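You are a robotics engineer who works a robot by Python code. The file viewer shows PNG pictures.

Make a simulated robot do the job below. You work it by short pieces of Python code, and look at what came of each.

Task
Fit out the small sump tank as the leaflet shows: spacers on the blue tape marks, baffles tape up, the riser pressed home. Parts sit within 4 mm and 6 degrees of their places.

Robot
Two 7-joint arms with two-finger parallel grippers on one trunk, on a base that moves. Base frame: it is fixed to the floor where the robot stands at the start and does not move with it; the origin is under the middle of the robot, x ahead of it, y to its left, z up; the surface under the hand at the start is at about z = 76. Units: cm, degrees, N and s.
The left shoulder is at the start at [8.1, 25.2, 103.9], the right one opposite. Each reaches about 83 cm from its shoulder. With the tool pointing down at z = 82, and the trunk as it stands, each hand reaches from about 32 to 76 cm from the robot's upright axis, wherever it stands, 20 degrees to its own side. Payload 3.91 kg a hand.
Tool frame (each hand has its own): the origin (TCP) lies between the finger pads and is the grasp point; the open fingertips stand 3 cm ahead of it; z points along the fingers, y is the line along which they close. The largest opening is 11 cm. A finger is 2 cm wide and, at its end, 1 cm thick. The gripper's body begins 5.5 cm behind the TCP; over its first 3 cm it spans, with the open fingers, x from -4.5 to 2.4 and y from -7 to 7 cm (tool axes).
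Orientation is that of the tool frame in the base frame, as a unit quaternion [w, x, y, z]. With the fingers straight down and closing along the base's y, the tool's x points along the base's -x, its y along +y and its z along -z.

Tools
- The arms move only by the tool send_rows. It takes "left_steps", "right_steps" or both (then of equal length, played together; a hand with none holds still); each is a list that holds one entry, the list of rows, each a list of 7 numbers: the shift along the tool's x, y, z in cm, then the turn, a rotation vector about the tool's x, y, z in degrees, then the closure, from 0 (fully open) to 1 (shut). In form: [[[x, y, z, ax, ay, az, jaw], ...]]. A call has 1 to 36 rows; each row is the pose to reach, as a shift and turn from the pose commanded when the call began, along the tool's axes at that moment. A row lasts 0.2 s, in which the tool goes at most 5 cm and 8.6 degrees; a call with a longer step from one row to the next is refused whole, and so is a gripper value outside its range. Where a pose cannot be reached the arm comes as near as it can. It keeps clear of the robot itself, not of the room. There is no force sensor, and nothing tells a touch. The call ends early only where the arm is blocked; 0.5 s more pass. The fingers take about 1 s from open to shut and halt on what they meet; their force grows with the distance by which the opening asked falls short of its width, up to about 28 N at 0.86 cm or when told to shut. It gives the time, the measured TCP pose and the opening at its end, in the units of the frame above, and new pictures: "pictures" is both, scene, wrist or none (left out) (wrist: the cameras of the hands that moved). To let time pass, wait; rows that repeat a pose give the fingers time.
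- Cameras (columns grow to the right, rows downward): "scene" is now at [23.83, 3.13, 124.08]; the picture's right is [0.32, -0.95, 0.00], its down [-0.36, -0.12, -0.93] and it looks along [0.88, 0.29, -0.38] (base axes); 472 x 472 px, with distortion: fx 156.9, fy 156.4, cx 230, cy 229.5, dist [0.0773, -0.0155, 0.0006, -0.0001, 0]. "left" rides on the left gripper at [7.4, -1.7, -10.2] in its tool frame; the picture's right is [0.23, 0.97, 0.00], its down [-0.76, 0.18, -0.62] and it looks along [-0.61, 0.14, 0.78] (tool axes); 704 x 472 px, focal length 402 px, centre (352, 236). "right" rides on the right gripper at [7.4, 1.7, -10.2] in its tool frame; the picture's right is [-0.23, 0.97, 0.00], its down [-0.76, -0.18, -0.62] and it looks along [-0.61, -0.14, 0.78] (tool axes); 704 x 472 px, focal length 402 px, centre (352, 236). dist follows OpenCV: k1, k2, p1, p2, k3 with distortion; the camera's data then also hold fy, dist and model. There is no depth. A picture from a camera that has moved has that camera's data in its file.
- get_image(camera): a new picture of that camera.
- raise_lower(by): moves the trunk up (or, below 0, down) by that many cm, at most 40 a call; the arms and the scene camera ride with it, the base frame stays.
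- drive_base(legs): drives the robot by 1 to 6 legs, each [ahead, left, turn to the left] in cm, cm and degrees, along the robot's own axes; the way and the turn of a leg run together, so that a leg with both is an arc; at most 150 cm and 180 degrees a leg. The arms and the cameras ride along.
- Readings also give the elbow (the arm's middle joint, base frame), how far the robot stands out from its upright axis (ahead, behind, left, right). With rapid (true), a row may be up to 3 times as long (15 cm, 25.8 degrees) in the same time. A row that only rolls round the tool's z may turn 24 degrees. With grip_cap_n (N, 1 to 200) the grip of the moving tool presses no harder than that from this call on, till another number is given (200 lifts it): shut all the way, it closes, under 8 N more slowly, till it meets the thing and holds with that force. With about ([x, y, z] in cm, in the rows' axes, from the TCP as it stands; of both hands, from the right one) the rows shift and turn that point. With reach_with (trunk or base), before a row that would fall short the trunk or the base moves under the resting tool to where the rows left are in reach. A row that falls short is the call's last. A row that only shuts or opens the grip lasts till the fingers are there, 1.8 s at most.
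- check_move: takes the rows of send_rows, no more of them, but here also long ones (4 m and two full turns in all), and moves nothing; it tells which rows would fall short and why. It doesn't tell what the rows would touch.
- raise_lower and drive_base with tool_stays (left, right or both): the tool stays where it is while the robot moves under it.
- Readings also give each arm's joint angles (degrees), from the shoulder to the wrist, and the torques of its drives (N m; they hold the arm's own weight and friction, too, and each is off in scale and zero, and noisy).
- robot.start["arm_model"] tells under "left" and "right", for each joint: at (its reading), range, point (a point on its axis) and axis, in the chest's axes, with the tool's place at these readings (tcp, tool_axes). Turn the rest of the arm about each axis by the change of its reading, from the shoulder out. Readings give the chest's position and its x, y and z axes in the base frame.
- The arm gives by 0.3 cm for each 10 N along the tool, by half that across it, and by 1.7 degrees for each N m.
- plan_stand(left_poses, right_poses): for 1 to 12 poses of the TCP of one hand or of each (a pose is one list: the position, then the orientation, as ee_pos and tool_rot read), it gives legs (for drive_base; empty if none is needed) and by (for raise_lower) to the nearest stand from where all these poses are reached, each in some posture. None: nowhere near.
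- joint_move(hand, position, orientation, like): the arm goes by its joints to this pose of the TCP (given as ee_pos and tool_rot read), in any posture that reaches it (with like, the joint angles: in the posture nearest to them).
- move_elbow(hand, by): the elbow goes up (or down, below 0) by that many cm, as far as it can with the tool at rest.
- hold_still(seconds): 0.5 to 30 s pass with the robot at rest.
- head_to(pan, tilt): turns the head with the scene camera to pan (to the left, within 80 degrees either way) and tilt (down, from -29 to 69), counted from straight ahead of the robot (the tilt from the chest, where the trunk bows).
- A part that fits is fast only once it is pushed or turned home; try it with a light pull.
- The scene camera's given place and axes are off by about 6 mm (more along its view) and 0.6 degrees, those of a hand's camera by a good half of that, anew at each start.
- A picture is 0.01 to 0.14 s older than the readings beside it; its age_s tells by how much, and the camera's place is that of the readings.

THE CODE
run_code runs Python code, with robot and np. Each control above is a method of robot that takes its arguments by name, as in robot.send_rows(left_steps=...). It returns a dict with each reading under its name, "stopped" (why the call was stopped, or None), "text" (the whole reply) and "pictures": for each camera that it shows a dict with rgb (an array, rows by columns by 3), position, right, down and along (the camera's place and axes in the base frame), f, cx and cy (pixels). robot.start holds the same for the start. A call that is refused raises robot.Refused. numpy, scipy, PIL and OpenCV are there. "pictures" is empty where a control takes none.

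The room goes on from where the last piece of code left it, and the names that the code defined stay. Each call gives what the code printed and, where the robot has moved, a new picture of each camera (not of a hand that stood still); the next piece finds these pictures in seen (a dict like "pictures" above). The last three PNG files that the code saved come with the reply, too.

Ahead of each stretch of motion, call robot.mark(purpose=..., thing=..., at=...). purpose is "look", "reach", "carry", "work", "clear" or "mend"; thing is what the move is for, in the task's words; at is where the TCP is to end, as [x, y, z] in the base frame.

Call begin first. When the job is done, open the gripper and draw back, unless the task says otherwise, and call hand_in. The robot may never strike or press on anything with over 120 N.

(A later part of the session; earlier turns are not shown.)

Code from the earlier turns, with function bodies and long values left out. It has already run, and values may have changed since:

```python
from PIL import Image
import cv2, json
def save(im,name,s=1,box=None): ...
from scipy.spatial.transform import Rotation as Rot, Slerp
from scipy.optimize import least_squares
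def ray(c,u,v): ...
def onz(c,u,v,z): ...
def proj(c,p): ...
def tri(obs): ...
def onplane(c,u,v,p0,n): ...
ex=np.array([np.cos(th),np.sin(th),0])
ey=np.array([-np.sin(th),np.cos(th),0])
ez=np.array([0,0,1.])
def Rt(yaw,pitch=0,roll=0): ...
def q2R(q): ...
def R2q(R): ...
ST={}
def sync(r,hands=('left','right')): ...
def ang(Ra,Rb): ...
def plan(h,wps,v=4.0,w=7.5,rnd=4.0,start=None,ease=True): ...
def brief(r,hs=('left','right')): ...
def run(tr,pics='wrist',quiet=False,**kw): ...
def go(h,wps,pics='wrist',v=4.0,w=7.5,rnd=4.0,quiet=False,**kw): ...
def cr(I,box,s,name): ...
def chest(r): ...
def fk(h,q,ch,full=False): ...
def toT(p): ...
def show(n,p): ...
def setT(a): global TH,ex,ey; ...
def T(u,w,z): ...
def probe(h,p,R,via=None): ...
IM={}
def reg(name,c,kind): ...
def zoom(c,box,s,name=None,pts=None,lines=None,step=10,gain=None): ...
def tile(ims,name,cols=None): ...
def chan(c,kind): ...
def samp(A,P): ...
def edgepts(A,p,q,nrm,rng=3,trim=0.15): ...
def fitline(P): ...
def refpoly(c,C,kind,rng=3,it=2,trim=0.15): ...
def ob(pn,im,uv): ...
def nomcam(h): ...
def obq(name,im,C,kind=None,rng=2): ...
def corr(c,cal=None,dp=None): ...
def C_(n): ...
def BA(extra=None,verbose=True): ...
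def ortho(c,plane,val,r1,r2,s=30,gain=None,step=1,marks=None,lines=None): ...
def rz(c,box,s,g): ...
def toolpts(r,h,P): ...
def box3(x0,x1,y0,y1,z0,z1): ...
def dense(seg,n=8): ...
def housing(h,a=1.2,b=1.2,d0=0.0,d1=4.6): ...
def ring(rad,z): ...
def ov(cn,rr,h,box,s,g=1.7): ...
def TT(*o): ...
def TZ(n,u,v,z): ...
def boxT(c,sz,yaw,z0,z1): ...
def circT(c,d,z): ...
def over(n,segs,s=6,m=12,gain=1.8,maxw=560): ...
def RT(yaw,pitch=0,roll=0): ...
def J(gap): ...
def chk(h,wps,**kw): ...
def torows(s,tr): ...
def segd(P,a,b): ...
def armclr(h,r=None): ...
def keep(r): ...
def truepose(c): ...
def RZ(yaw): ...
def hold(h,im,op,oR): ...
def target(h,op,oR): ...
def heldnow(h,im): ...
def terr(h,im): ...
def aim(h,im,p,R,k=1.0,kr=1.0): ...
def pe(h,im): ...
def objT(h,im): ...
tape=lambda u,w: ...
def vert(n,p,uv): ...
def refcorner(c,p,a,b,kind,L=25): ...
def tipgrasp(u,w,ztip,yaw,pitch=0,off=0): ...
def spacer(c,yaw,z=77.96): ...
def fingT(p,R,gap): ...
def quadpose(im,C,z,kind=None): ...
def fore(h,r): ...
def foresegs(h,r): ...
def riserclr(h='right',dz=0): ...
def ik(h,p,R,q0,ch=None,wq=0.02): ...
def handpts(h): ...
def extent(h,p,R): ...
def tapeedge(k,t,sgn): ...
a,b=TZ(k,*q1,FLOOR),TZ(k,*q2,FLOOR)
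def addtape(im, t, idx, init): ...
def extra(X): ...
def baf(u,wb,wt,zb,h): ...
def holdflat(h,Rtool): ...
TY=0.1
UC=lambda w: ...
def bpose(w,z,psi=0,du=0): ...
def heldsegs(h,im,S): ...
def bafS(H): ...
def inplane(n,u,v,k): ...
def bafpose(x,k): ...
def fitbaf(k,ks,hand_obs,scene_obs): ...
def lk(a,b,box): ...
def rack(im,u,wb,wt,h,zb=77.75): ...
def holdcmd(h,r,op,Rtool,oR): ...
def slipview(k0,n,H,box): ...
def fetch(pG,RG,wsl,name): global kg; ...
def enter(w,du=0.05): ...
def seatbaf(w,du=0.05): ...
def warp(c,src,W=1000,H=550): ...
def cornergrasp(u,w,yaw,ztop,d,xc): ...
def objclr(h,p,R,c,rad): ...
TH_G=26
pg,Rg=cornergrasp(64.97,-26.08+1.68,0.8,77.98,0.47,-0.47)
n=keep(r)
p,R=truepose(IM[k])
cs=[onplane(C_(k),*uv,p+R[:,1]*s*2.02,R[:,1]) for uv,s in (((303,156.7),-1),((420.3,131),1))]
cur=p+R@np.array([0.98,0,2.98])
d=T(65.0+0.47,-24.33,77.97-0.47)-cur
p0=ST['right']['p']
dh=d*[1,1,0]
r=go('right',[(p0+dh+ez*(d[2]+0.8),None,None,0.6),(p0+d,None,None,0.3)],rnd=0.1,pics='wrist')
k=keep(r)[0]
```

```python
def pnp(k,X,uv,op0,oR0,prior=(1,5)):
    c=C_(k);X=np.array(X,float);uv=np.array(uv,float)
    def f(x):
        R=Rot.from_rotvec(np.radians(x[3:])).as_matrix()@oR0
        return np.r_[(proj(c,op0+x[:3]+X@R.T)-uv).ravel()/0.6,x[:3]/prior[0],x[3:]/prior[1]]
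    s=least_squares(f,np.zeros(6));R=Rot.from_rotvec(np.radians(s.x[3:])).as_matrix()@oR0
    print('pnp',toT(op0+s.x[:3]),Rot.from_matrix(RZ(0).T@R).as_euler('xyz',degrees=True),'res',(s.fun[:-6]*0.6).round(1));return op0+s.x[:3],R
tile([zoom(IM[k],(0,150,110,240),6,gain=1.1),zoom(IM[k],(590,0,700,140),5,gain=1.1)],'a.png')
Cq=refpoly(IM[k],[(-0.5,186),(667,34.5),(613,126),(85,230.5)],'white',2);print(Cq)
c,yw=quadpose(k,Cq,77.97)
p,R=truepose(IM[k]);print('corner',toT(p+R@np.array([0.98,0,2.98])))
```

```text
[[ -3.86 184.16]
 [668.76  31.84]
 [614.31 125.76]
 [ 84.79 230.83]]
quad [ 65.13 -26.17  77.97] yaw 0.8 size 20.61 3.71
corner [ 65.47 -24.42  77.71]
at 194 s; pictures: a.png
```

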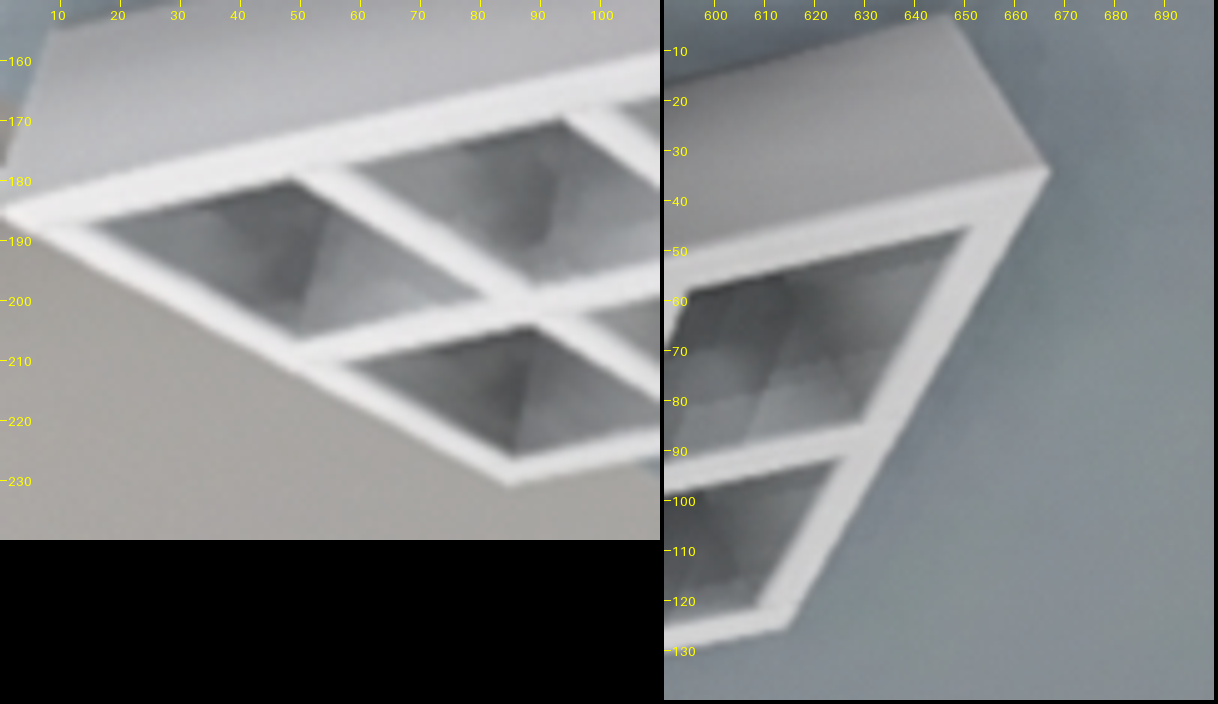

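```python
p0=ST['right']['p']
r=go('right',[(p0-ez*0.2+ex*0.04+ey*0.05,None)],v=0.3,pics='wrist');k=keep(r)[0];pe('right',k)
zoom(IM[k],(250,110,480,200),5,'a.png',gain=1.3)
```

```text
right pos [69.65  1.16 80.75] err [0.06 0.05 0.17] ang 0.3 gap 4.04 q [119.4, 52.2, -122.2, 105.1, -125.4, 48.0, -109.4] tq [12.71, 0.59, 5.84, 0.71, -0.03, -0.14, -0.05] elb [52.35, -27.01, 112.93]
t 194.9 stopped None chest [11.43, 10.22, 114.57]
pictures ['R35']
track err [0.08 0.13 0.12] [ 0.03 -0.13  0.23]
at 195 s; pictures: scene, a.png
```

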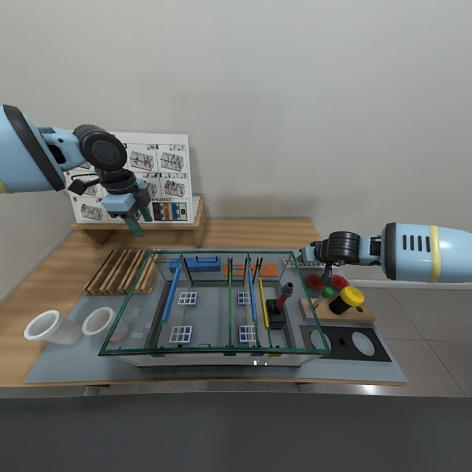

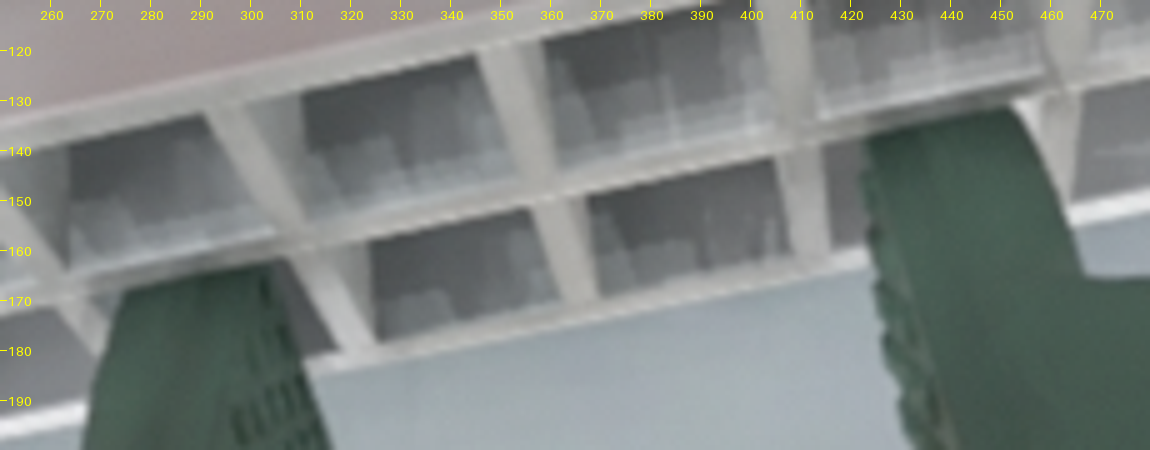

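```python
p0=ST['right']['p']
r=go('right',[(p0+ez*0.17-ex*0.08,None)],v=0.3,pics=None,quiet=True)
r=go('right',[(None,None,J(2.6))],pics='wrist');k=keep(r)[0];pe('right',k)
zoom(IM[k],(250,90,480,200),5,'a.png',gain=1.3)
```

```text
right pos [69.46  1.15 80.95] err [-0.06  0.07  0.2 ] ang 0.49 gap 3.49 q [119.4, 52.4, -122.2, 105.5, -125.8, 48.1, -109.2] tq [14.0, 0.94, 6.71, 0.95, -0.25, -0.08, -0.04] elb [52.22, -27.07, 113.55]
t 195.8 stopped None chest [11.48, 10.23, 114.56]
pictures ['R36']
track err [-0.04  0.06  0.01] [-0.03 -0.16  0.28]
at 196 s; pictures: scene, right, a.png
```

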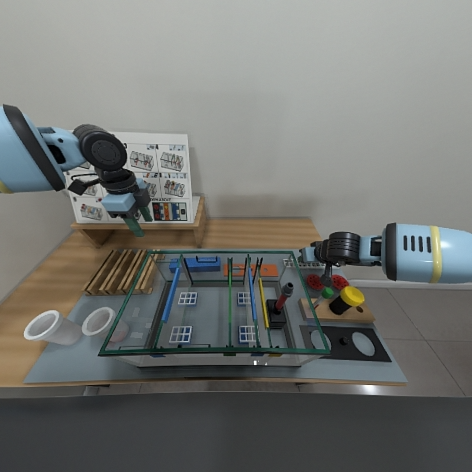

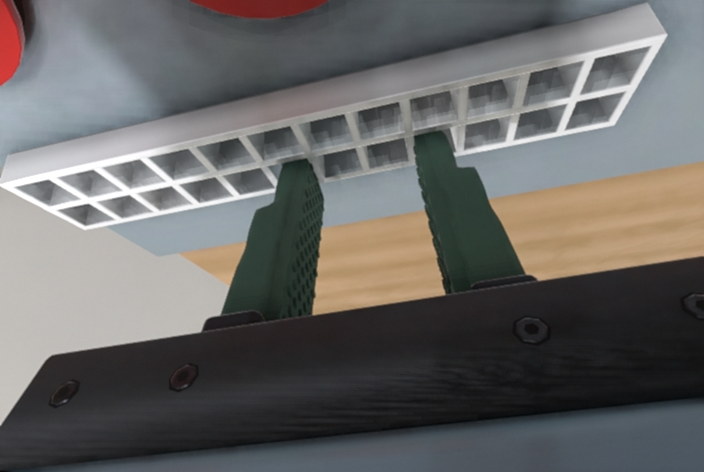

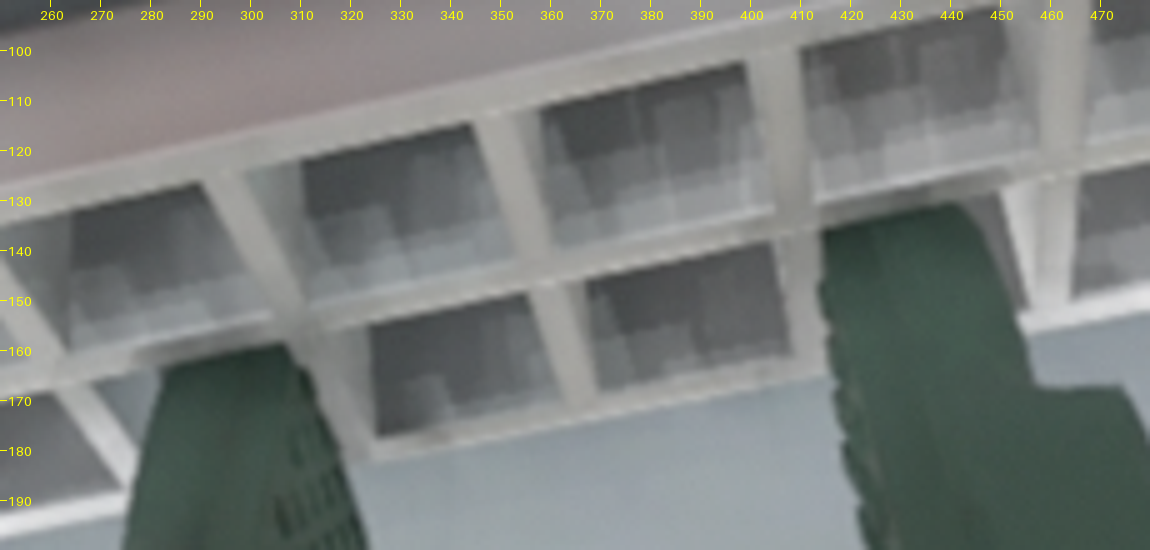

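```python
kg=k
Cq=[(-1.2,185.3),(667.2,34),(614.5,125.5),(85,231)]
for z in (77.97,78.05): c,yw=quadpose(kg,Cq,z)
hold('right',kg,T(c[0],c[1],78.05-1.3),RZ(yw))
LEDGE=89.0;WG=2.86
ps,Rs=target('right',T(UC(WG),WG,LEDGE),RZ(-90+TY));extent('right',ps,Rs)
robot.mark(purpose="carry", thing="long grid", at=list(map(float,ps)))
p0=ST['right']['p']
r=go('right',[(p0+ez*2.2,None)],v=0.6,pics='wrist');k=keep(r)[0]
tile([zoom(IM[x],b,4,gain=1.1) for x in (kg,k) for b in ((0,150,110,240),(590,20,700,140))],'a.png')
```

```text
quad [ 65.11 -26.13  77.97] yaw 1.0 size 20.47 3.64
quad [ 65.01 -26.11  78.05] yaw 1.0 size 20.27 3.60
in hand [ 1.83 -1.7   3.57]
 hand spans [41.79  1.18 96.89] [ 53.41  16.89 104.42]
right pos [69.47  1.16 82.94] err [-0.05  0.08 -0.01] ang 0.34 gap 3.49 q [121.8, 53.5, -121.5, 107.3, -123.2, 50.1, -111.0] tq [15.28, 0.62, 7.93, 0.58, -0.3, -0.07, -0.11] elb [52.41, -27.92, 114.09]
t 197.1 stopped None chest [11.5, 10.35, 114.65]
pictures ['R37']
at 197 s; pictures: scene, right, a.png
```

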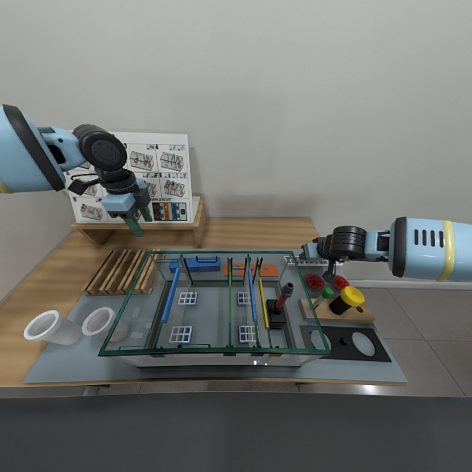

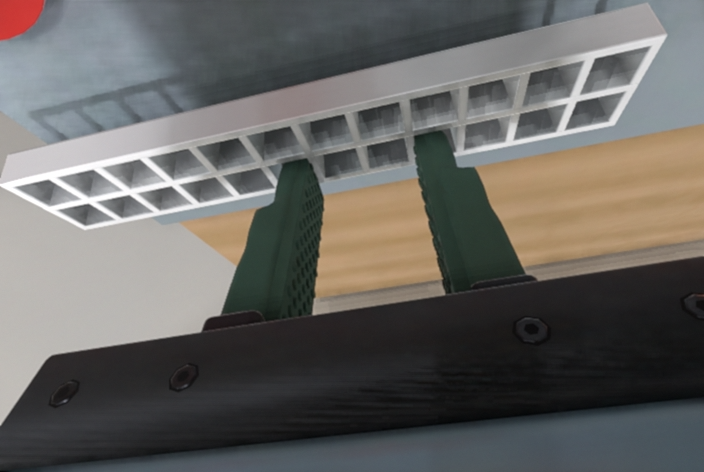

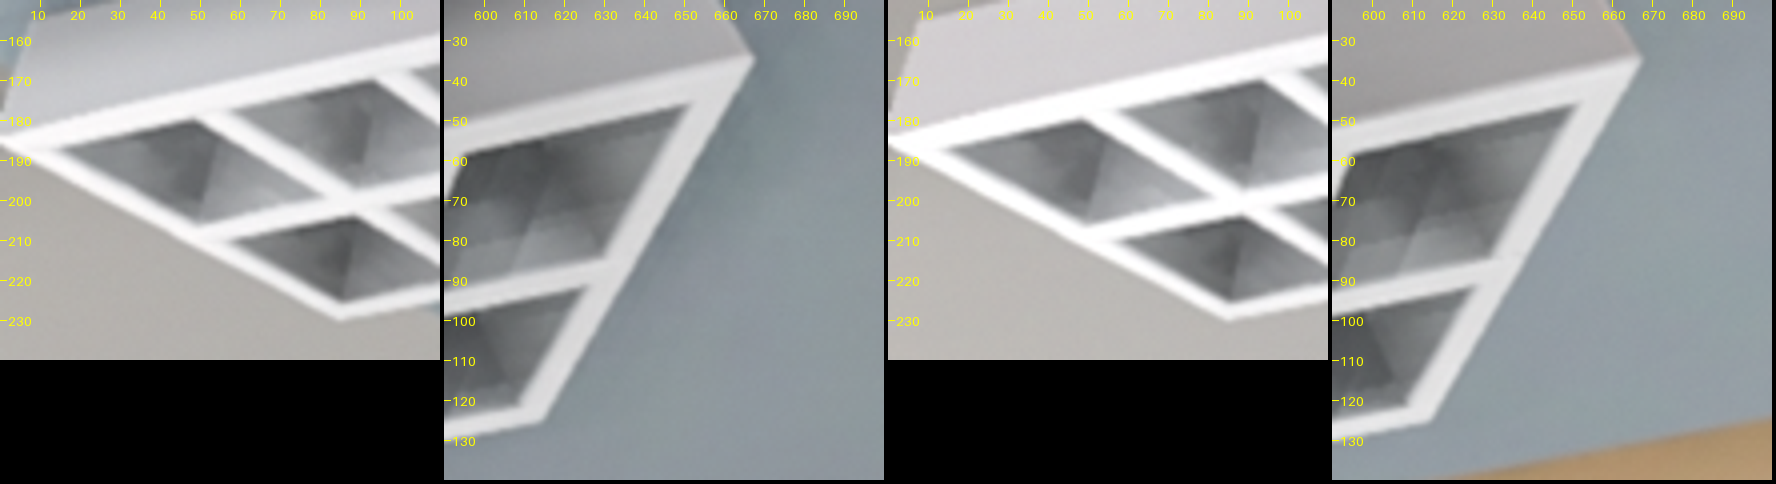

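```python
c,yw=quadpose(kg,Cq,78.0);hold('right',kg,T(c[0],c[1],76.7),RZ(yw))
gpose=lambda z,du=0,dw=0,dy=0:target('right',T(UC(WG)+du,WG+dw,z),RZ(-90+TY+dy))
p0=ST['right']['p']
way=[(p0+ez*12,None),(p0+ez*22-ex*1,RT(-18,TH_G)),(*gpose(100.5,0,-1.5,6),None),(*gpose(96.1),None,1.6)]
chk('right',way+[gpose(LEDGE)])
r=go('right',way,rnd=2.5,v=3.0,w=7,pics='both');n=keep(r);pe('right',n[1]);objT('right',n[1]);armclr('right')
def gridS(): return [dense(s,6) for s in box3(-1.81,1.81,-10.2,10.2,0,1.3)]
def rails(u0,u1):
    S=[]
    for wr in (4.82,0.88): S+=[np.array([T(u,wr,z) for u,z in [(u0,88),(u0,93.65),(u1,93.65),(u1,88)]])]
    return S
railS=rails(35.41,36.15)+rails(56.41,55.67)
k=n[1]
zoom(IM[k],(0,0,704,330),2.4,'a.png',gain=1.3,step=50,lines=[proj(C_(k),s) for s in railS])
zoom(IM[n[0]],(205,235,285,362),7,'b.png',gain=1.5)
```

```text
quad [ 65.07 -26.12  78.  ] yaw 1.0 size 20.39 3.62
in hand [ 1.8  -1.72  3.64]
right 20 every row is in reach
right pos [ 43.16  20.07 100.15] err [-0.11 -0.05 -0.01] ang 0.21 gap 3.49 q [143.1, 1.8, -108.5, 104.2, -65.3, 94.1, 3.4] tq [14.78, 3.57, 6.87, -2.31, -0.01, 0.5, -0.11] elb [50.26, 0.34, 127.78]
t 201.8 stopped None chest [11.56, 10.25, 114.51]
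pictures ['S42', 'R38']
track err [-0.1   0.01 -0.03] [ 0.48 -0.05  0.01]
held at [45.81  2.9  96.07] rot [  0.05   0.48 -89.89]
 arm: elbow [ 47. -18. 128.] wrist [ 48.  11. 117.] forearm axis to rim 23.5 TCP [ 47.51   2.86 100.15]
at 202 s; pictures: scene, right, a.png, b.png
```

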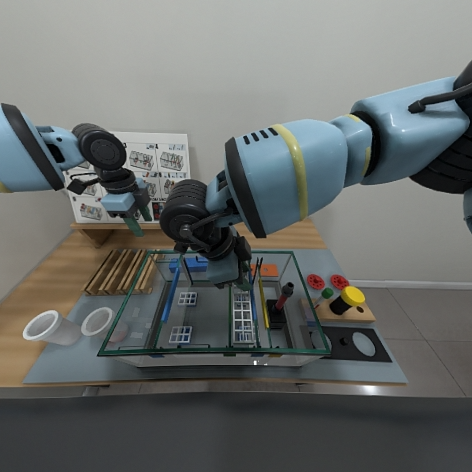

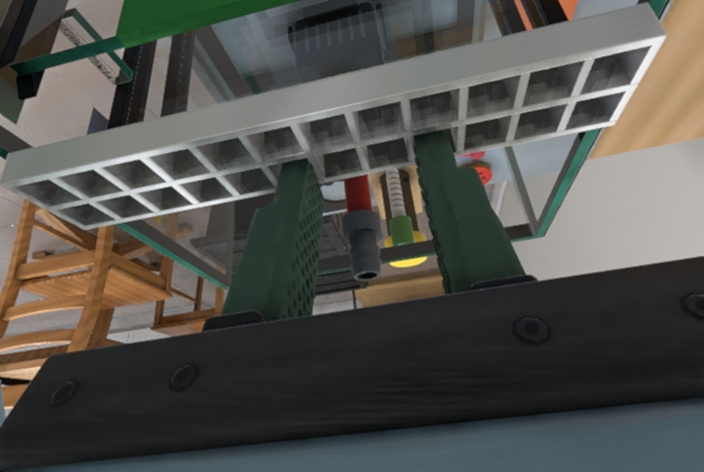

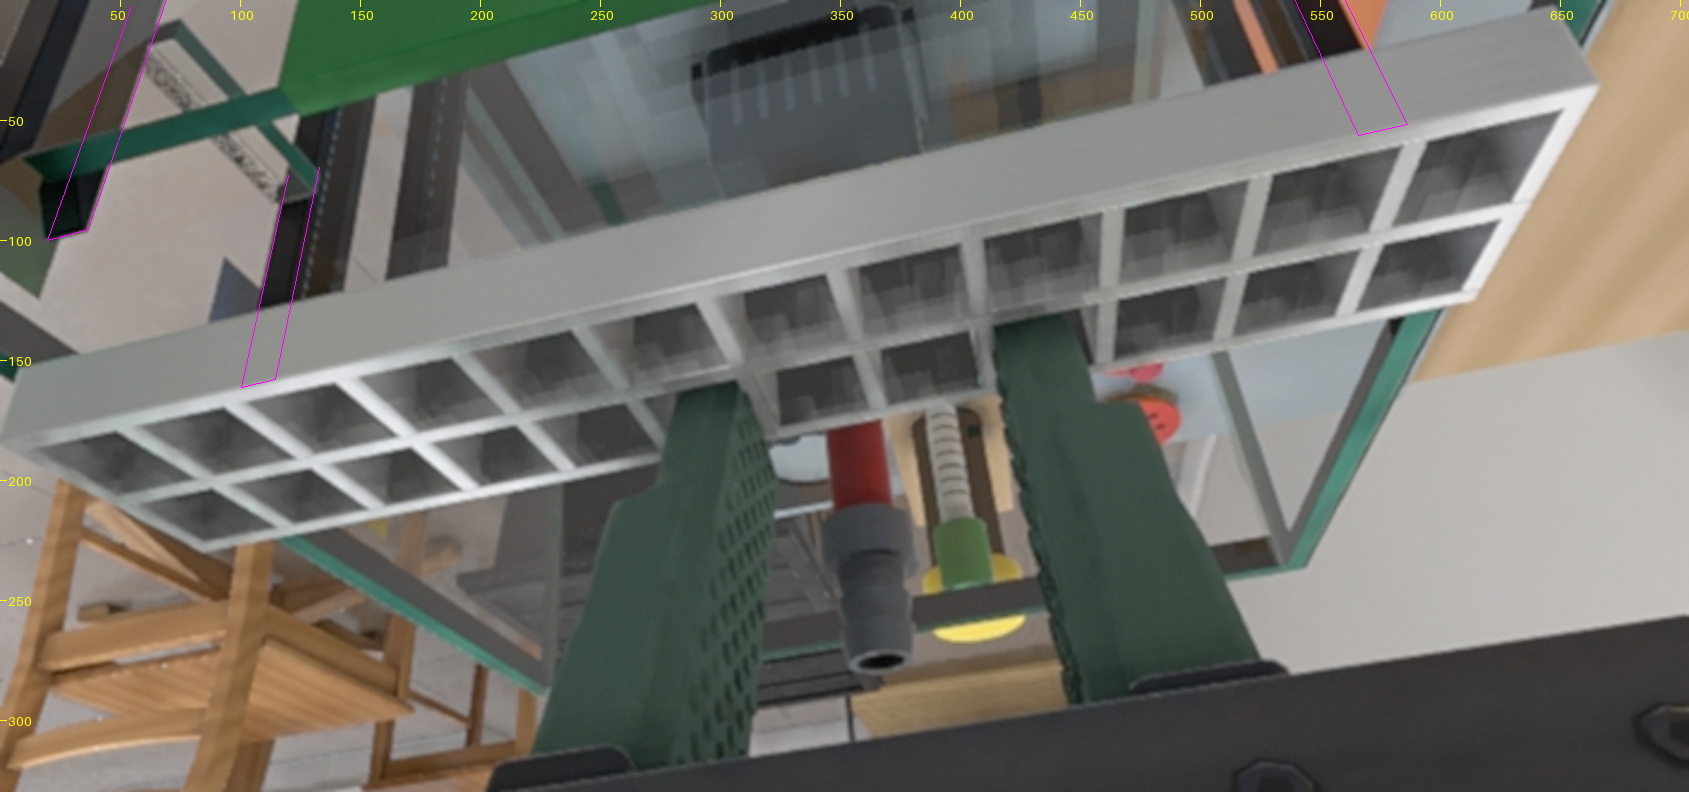

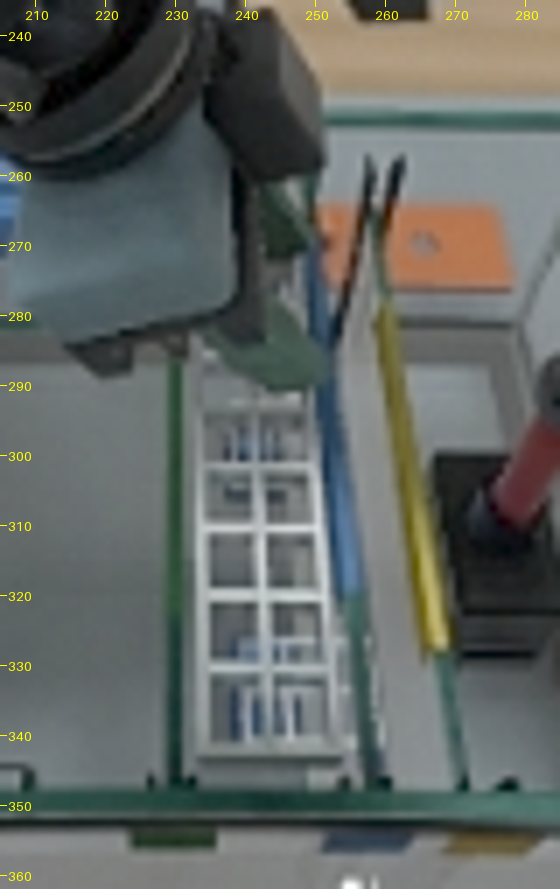

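```python
import inspect
p,R=gpose(LEDGE);robot.mark(purpose='carry',thing='long grid',at=[float(x) for x in p])
r=go('right',[gpose(94.15,0,0.03)+(None,)],pics='both',v=1.0);nm=keep(r);print(nm)
objT('right',nm[1])
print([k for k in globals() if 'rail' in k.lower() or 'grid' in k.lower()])
```

```text
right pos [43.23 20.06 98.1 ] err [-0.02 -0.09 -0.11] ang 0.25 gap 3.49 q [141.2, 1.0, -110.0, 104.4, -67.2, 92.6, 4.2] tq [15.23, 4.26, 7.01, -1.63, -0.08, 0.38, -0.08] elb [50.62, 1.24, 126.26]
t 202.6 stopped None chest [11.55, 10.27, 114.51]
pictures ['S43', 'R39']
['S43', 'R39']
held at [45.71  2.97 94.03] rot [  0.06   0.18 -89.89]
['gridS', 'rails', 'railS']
at 203 s; pictures: scene, right
```

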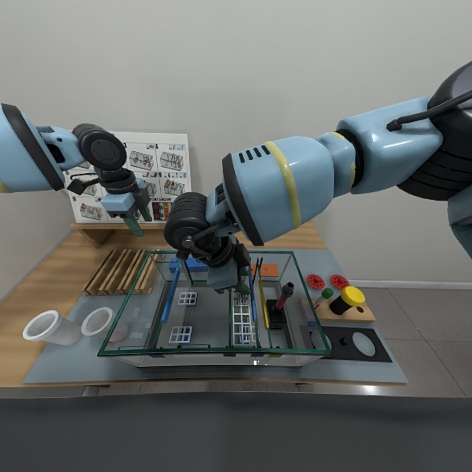

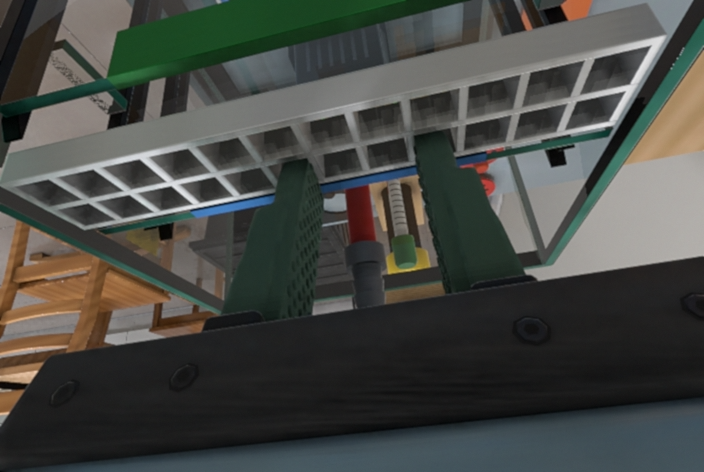

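```python
c=C_('R39')
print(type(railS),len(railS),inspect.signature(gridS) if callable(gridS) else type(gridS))
a=zoom(c,(0,0,704,330),2,lines=[proj(c,x) for x in railS]+[proj(c,x) for x in heldsegs('right','R39',gridS)],gain=1.6,step=50)
b=zoom(C_('S43'),(215,300,275,370),10,lines=[proj(C_('S43'),x) for x in railS],gain=1.6,step=10)
print(type(a))
a.save('a.png');b.save('b.png')
```

```text
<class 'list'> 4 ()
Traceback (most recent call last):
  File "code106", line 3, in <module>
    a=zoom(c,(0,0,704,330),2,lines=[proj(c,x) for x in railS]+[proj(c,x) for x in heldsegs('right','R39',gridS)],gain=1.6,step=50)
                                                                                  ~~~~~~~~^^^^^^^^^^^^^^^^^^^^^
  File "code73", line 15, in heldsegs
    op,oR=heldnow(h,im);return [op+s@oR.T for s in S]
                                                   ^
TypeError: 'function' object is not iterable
at 203 s; pictures: none, as the robot has not moved
```

```python
G=gridS()
a=zoom(c,(0,0,704,330),2,lines=[proj(c,x) for x in railS]+[proj(c,x) for x in heldsegs('right','R39',G)],gain=1.6,step=50)
b=zoom(C_('S43'),(215,300,275,370),10,lines=[proj(C_('S43'),x) for x in railS],gain=1.6,step=10)
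a.save('a.png');b.save('b.png')
```

```text
at 203 s; pictures: a.png, b.png
```

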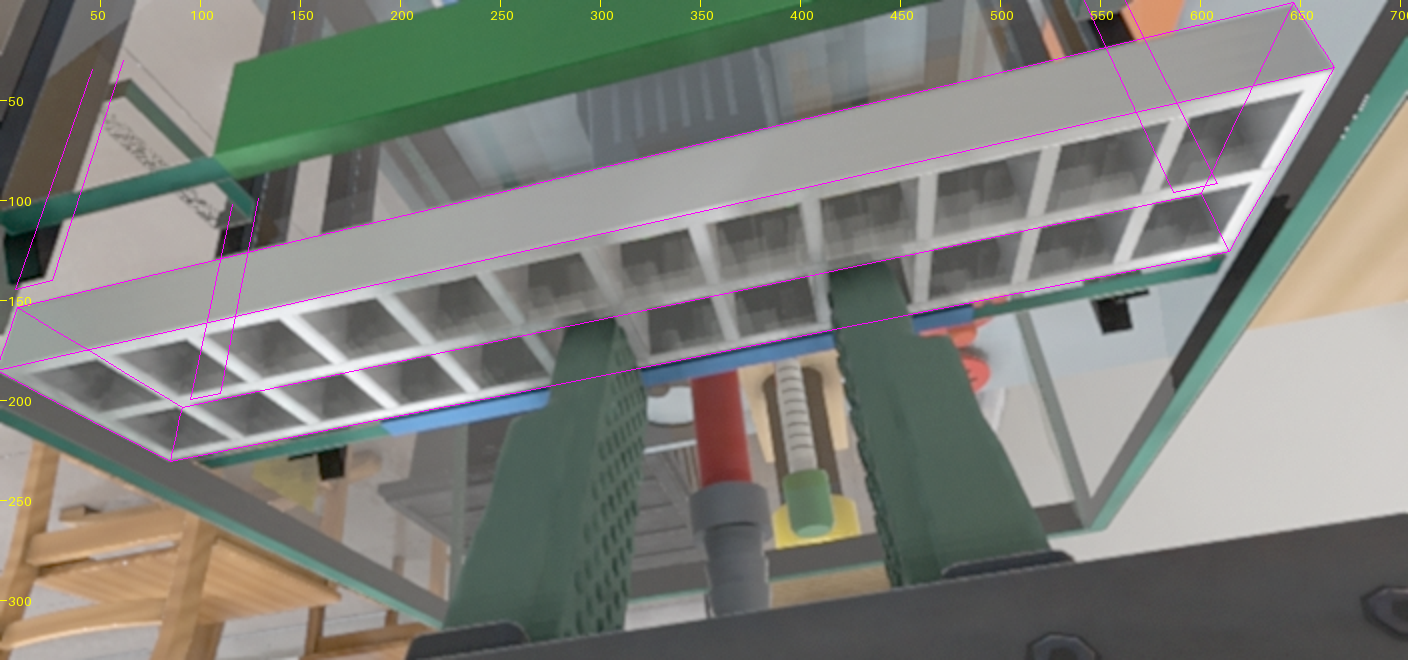

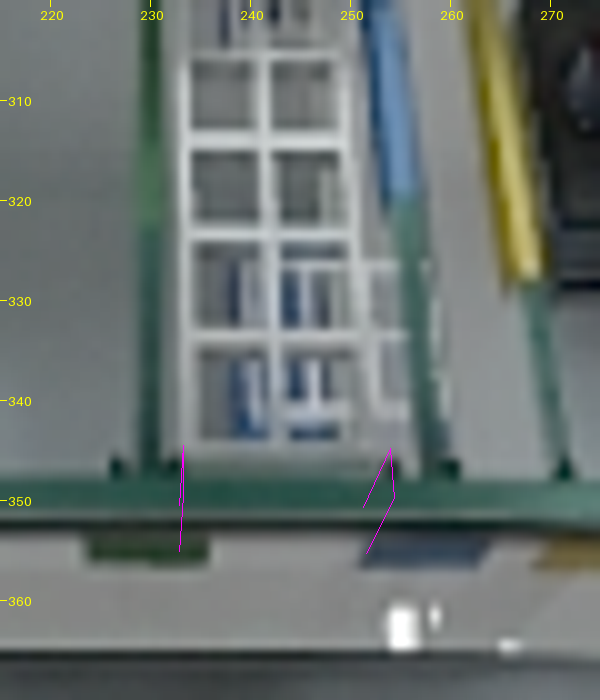

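```python
r=go('right',[gpose(92.6,0.04,0.02)+(None,)],pics='both',v=0.5);nm=keep(r);print(nm)
objT('right',nm[1]);c=C_(nm[1])
a=zoom(c,(0,0,704,330),2,lines=[proj(c,x) for x in railS]+[proj(c,x) for x in heldsegs('right',nm[1],G)],gain=1.6,step=50);a.save('a.png')
```

```text
right pos [43.27 20.11 96.74] err [-0.03 -0.04  0.08] ang 0.06 gap 3.49 q [139.8, 0.6, -111.1, 104.3, -68.6, 91.6, 4.7] tq [13.14, 2.3, 6.29, -1.94, -0.21, -0.58, -0.05] elb [50.54, 0.94, 125.72]
t 204.1 stopped None chest [11.53, 10.22, 114.52]
pictures ['S44', 'R40']
['S44', 'R40']
held at [45.91  2.77 92.67] rot [  0.11   0.19 -89.87]
at 204 s; pictures: scene, right, a.png
```

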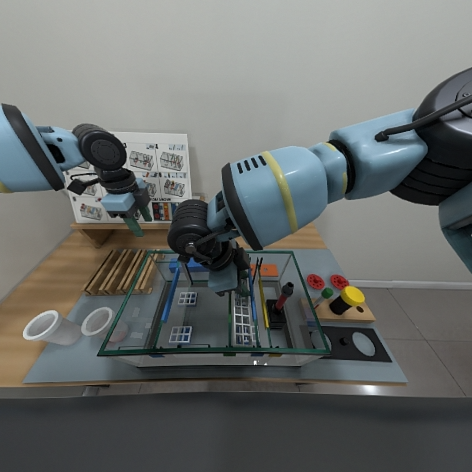

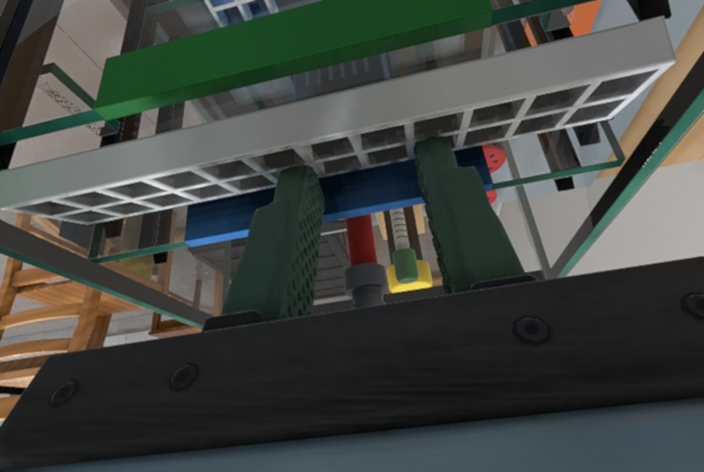

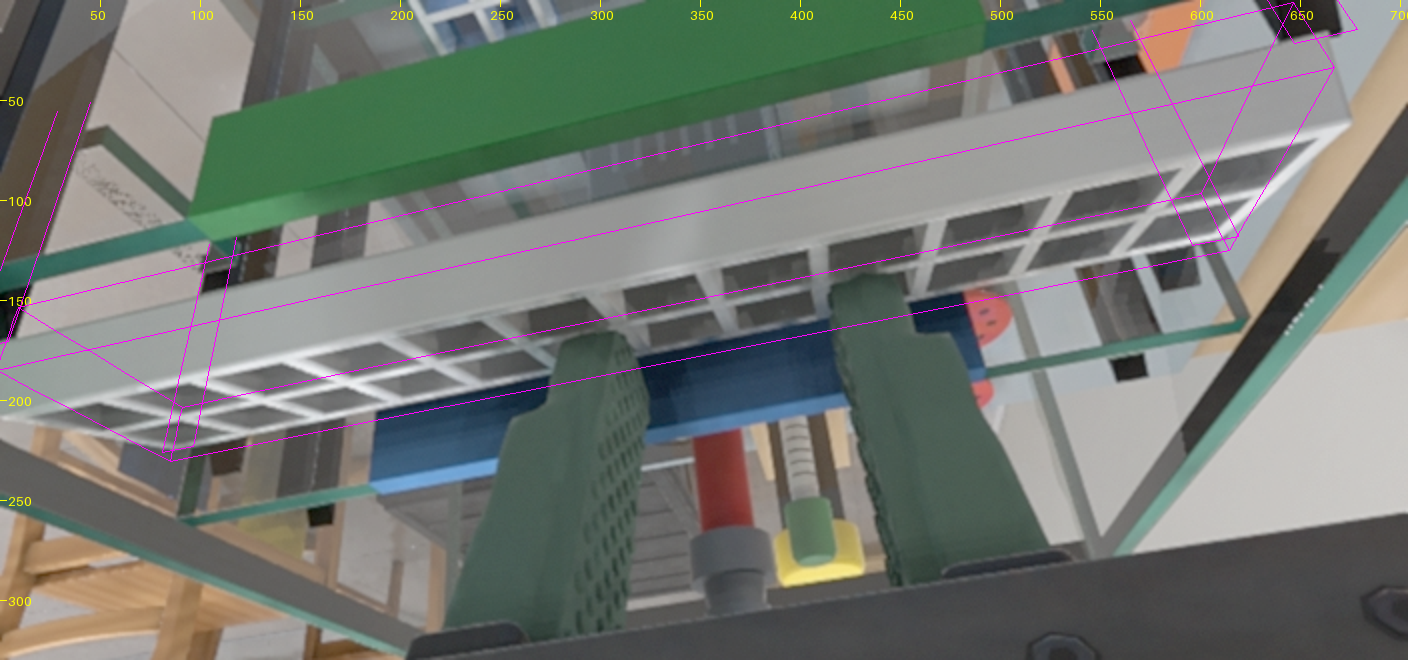

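```python
c=C_('R40')
a=zoom(c,(540,0,704,200),6,gain=1.8,step=10)
b=zoom(c,(0,50,160,270),5.5,gain=1.8,step=10)
a.save('a.png');b.save('b.png')
d=tile([zoom(C_(n),(215,285,275,365),9,gain=1.6,step=10) for n in ('S43','S44')]) if 1 else None
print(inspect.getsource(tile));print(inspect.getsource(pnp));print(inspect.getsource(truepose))
print([np.round([toT(x[0]),toT(x[-1]),toT(x[len(x)//2])],2) for x in railS])
```

```text
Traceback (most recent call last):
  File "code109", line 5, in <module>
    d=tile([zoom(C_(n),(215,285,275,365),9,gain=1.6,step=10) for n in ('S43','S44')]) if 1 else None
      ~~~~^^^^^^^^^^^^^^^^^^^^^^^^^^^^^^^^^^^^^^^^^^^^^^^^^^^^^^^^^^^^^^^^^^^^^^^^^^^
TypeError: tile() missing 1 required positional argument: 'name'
at 204 s; pictures: a.png, b.png
```

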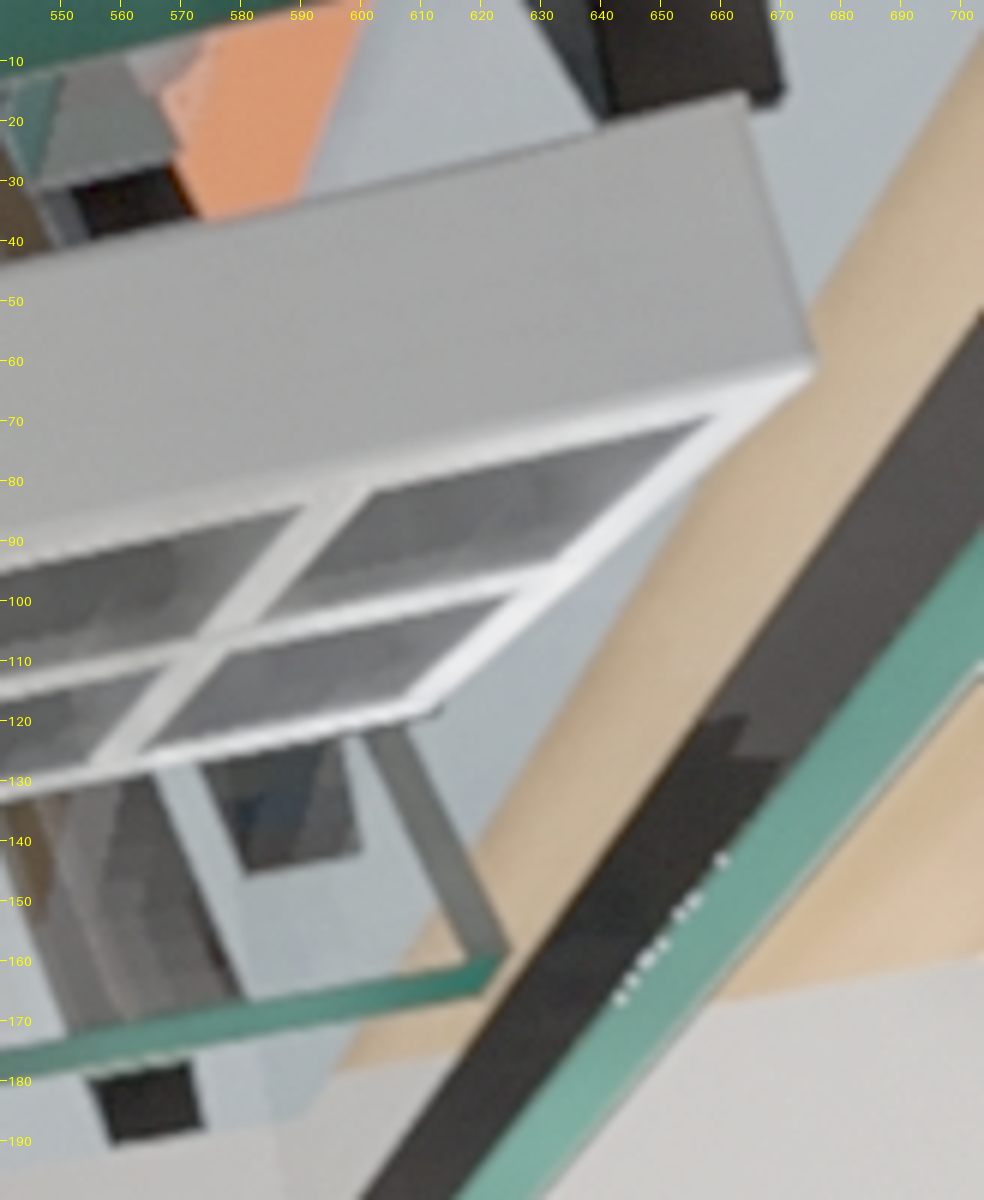

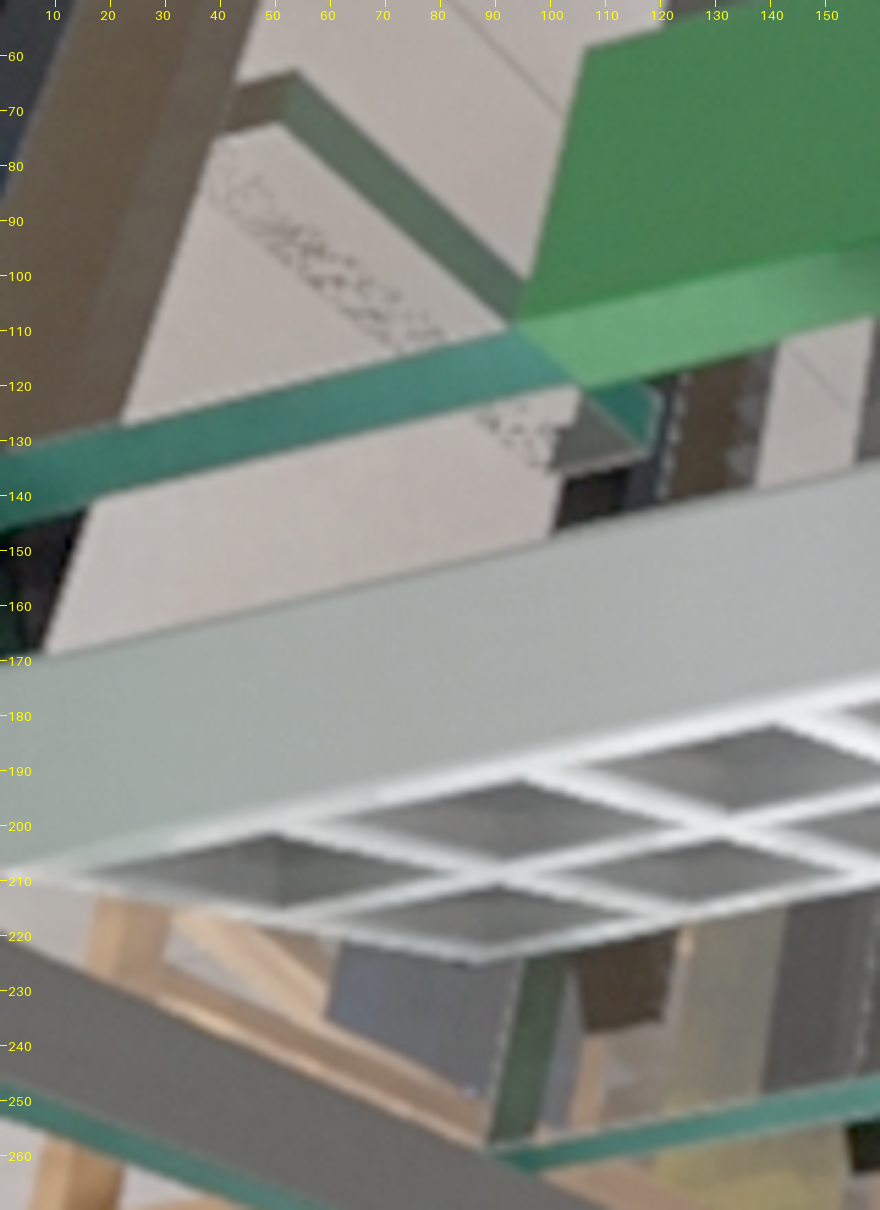

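```python
print([np.round([toT(x[0]),toT(x[-1]),toT(x[len(x)//2])],2) for x in railS])
from scipy.optimize import least_squares
op0,oR0=heldnow('right','R40')
# object frame: which axes?
print('obj axes in T',np.round(np.array([ex,ey,ez])@oR0,2))
cor=[np.array([sx*1.81,sy*10.2,z]) for sx in(-1,1) for sy in(-1,1) for z in (0,1.3)]
for q in cor: print(q,np.round(proj(c,(op0+oR0@q)[None]),1),np.round(toT(op0+oR0@q),2))
```

```text
[array([[35.41,  4.82, 88.  ],
       [36.15,  4.82, 88.  ],
       [36.15,  4.82, 93.65]]), array([[35.41,  0.88, 88.  ],
       [36.15,  0.88, 88.  ],
       [36.15,  0.88, 93.65]]), array([[56.41,  4.82, 88.  ],
       [55.67,  4.82, 88.  ],
       [55.67,  4.82, 93.65]]), array([[56.41,  0.88, 88.  ],
       [55.67,  0.88, 88.  ],
       [55.67,  0.88, 93.65]])]
obj axes in T [[ 0.  1. -0.]
 [-1.  0. -0.]
 [-0.  0.  1.]]
[ -1.81 -10.2    0.  ] [  9.  153.8] [35.71  4.56 92.65]
[ -1.81 -10.2    1.3 ] [ -1.7 185.4] [35.7   4.55 93.95]
[-1.81 10.2   0.  ] [646.7   1.3] [56.11  4.61 92.69]
[-1.81 10.2   1.3 ] [667.4  33.9] [56.1   4.6  93.99]
[  1.81 -10.2    0.  ] [ 91.1 203.6] [35.72  0.94 92.64]
[  1.81 -10.2    1.3 ] [ 85.3 230.8] [35.71  0.93 93.94]
[ 1.81 10.2   0.  ] [600.7  96.7] [56.12  0.99 92.68]
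[ 1.81 10.2   1.3 ] [614.5 125.5] [56.11  0.98 93.98]
at 204 s; pictures: none, as the robot has not moved
```

```python
def linedist(c,P0,P1,uv):
    a,b=proj(c,np.array([P0,P1]));d=b-a;n=np.array([-d[1],d[0]])/np.linalg.norm(d);return (np.array(uv)-a)@n
def fitgrid(k,pts,lns,op0,oR0):
    c=C_(k)
    def f(x):
        R=Rot.from_rotvec(np.radians(x[3:])).as_matrix()@oR0;P=lambda q:op0+x[:3]+R@np.array(q)
        res=[]
        for q,uv in pts: res+=list(proj(c,P(q)[None])[0]-uv)
        for q0,q1,uv in lns: res.append(linedist(c,P(q0),P(q1),uv))
        return np.r_[np.array(res)/0.6,x[:3]/2,x[3:]/40]
    s=least_squares(f,np.zeros(6));R=Rot.from_rotvec(np.radians(s.x[3:])).as_matrix()@oR0;op=op0+s.x[:3]
    print('pos',toT(op),'rot',Rot.from_matrix(RZ(0).T@R).as_euler('xyz',degrees=True),'res',(s.fun[:-6]*.6).round(1))
    for q in cor: print(q,toT(op+R@q).round(2))
    return op,R
pts=[((-1.81,10.2,0),(663.5,15)),((-1.81,10.2,1.3),(676.5,61)),((1.81,10.2,1.3),(610.5,118.5)),((1.81,-10.2,1.3),(87,224.8))]
lns=[((-1.81,-10.2,0),(-1.81,10.2,0),uv) for uv in((8,169),(160,133.5))]+[((-1.81,-10.2,1.3),(-1.81,10.2,1.3),uv) for uv in((0,206.8),(160,172.5))]+[((-1.81,-10.2,1.3),(1.81,-10.2,1.3),(15,213))]
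gp,gR=fitgrid('R40',pts,lns,op0,oR0)
# rails in the same picture
print('far rail top (z93.65)',[TZ('R40',*uv,93.65).round(2) for uv in((671,17),(641,21),(667,0))])
print('far rail in R39');a=zoom(C_('R39'),(600,0,704,90),8,gain=2);b=zoom(C_('R39'),(0,90,90,180),8,gain=2);tile([a,b],'a.png')
tile([zoom(C_(n),(215,285,275,365),9,gain=1.6,step=10) for n in ('S43','S44')],'b.png')
```

```text
pos [36.95 -8.55 80.19] rot [ 10.84  48.8  -72.42] res [-313.1  335.4 -320.9  294.6 -242.9  249.1   67.4  -70.4  -12.4   -7.7    7.9   12.8   -0.7]
[ -1.81 -10.2    0.  ] [26.6  -9.07 80.29]
[ -1.81 -10.2    1.3 ] [ 26.66 -10.06  81.13]
[-1.81 10.2   0.  ] [46.57 -5.77 82.82]
[-1.81 10.2   1.3 ] [46.63 -6.76 83.66]
[  1.81 -10.2    0.  ] [ 27.32 -11.34  77.56]
[  1.81 -10.2    1.3 ] [ 27.38 -12.33  78.41]
[ 1.81 10.2   0.  ] [47.29 -8.04 80.09]
[ 1.81 10.2   1.3 ] [47.35 -9.03 80.93]
far rail top (z93.65) [array([56.24,  4.8 , 93.65]), array([55.49,  4.9 , 93.65]), array([55.89,  5.36, 93.65])]
far rail in R39
at 204 s; pictures: a.png, b.png
```

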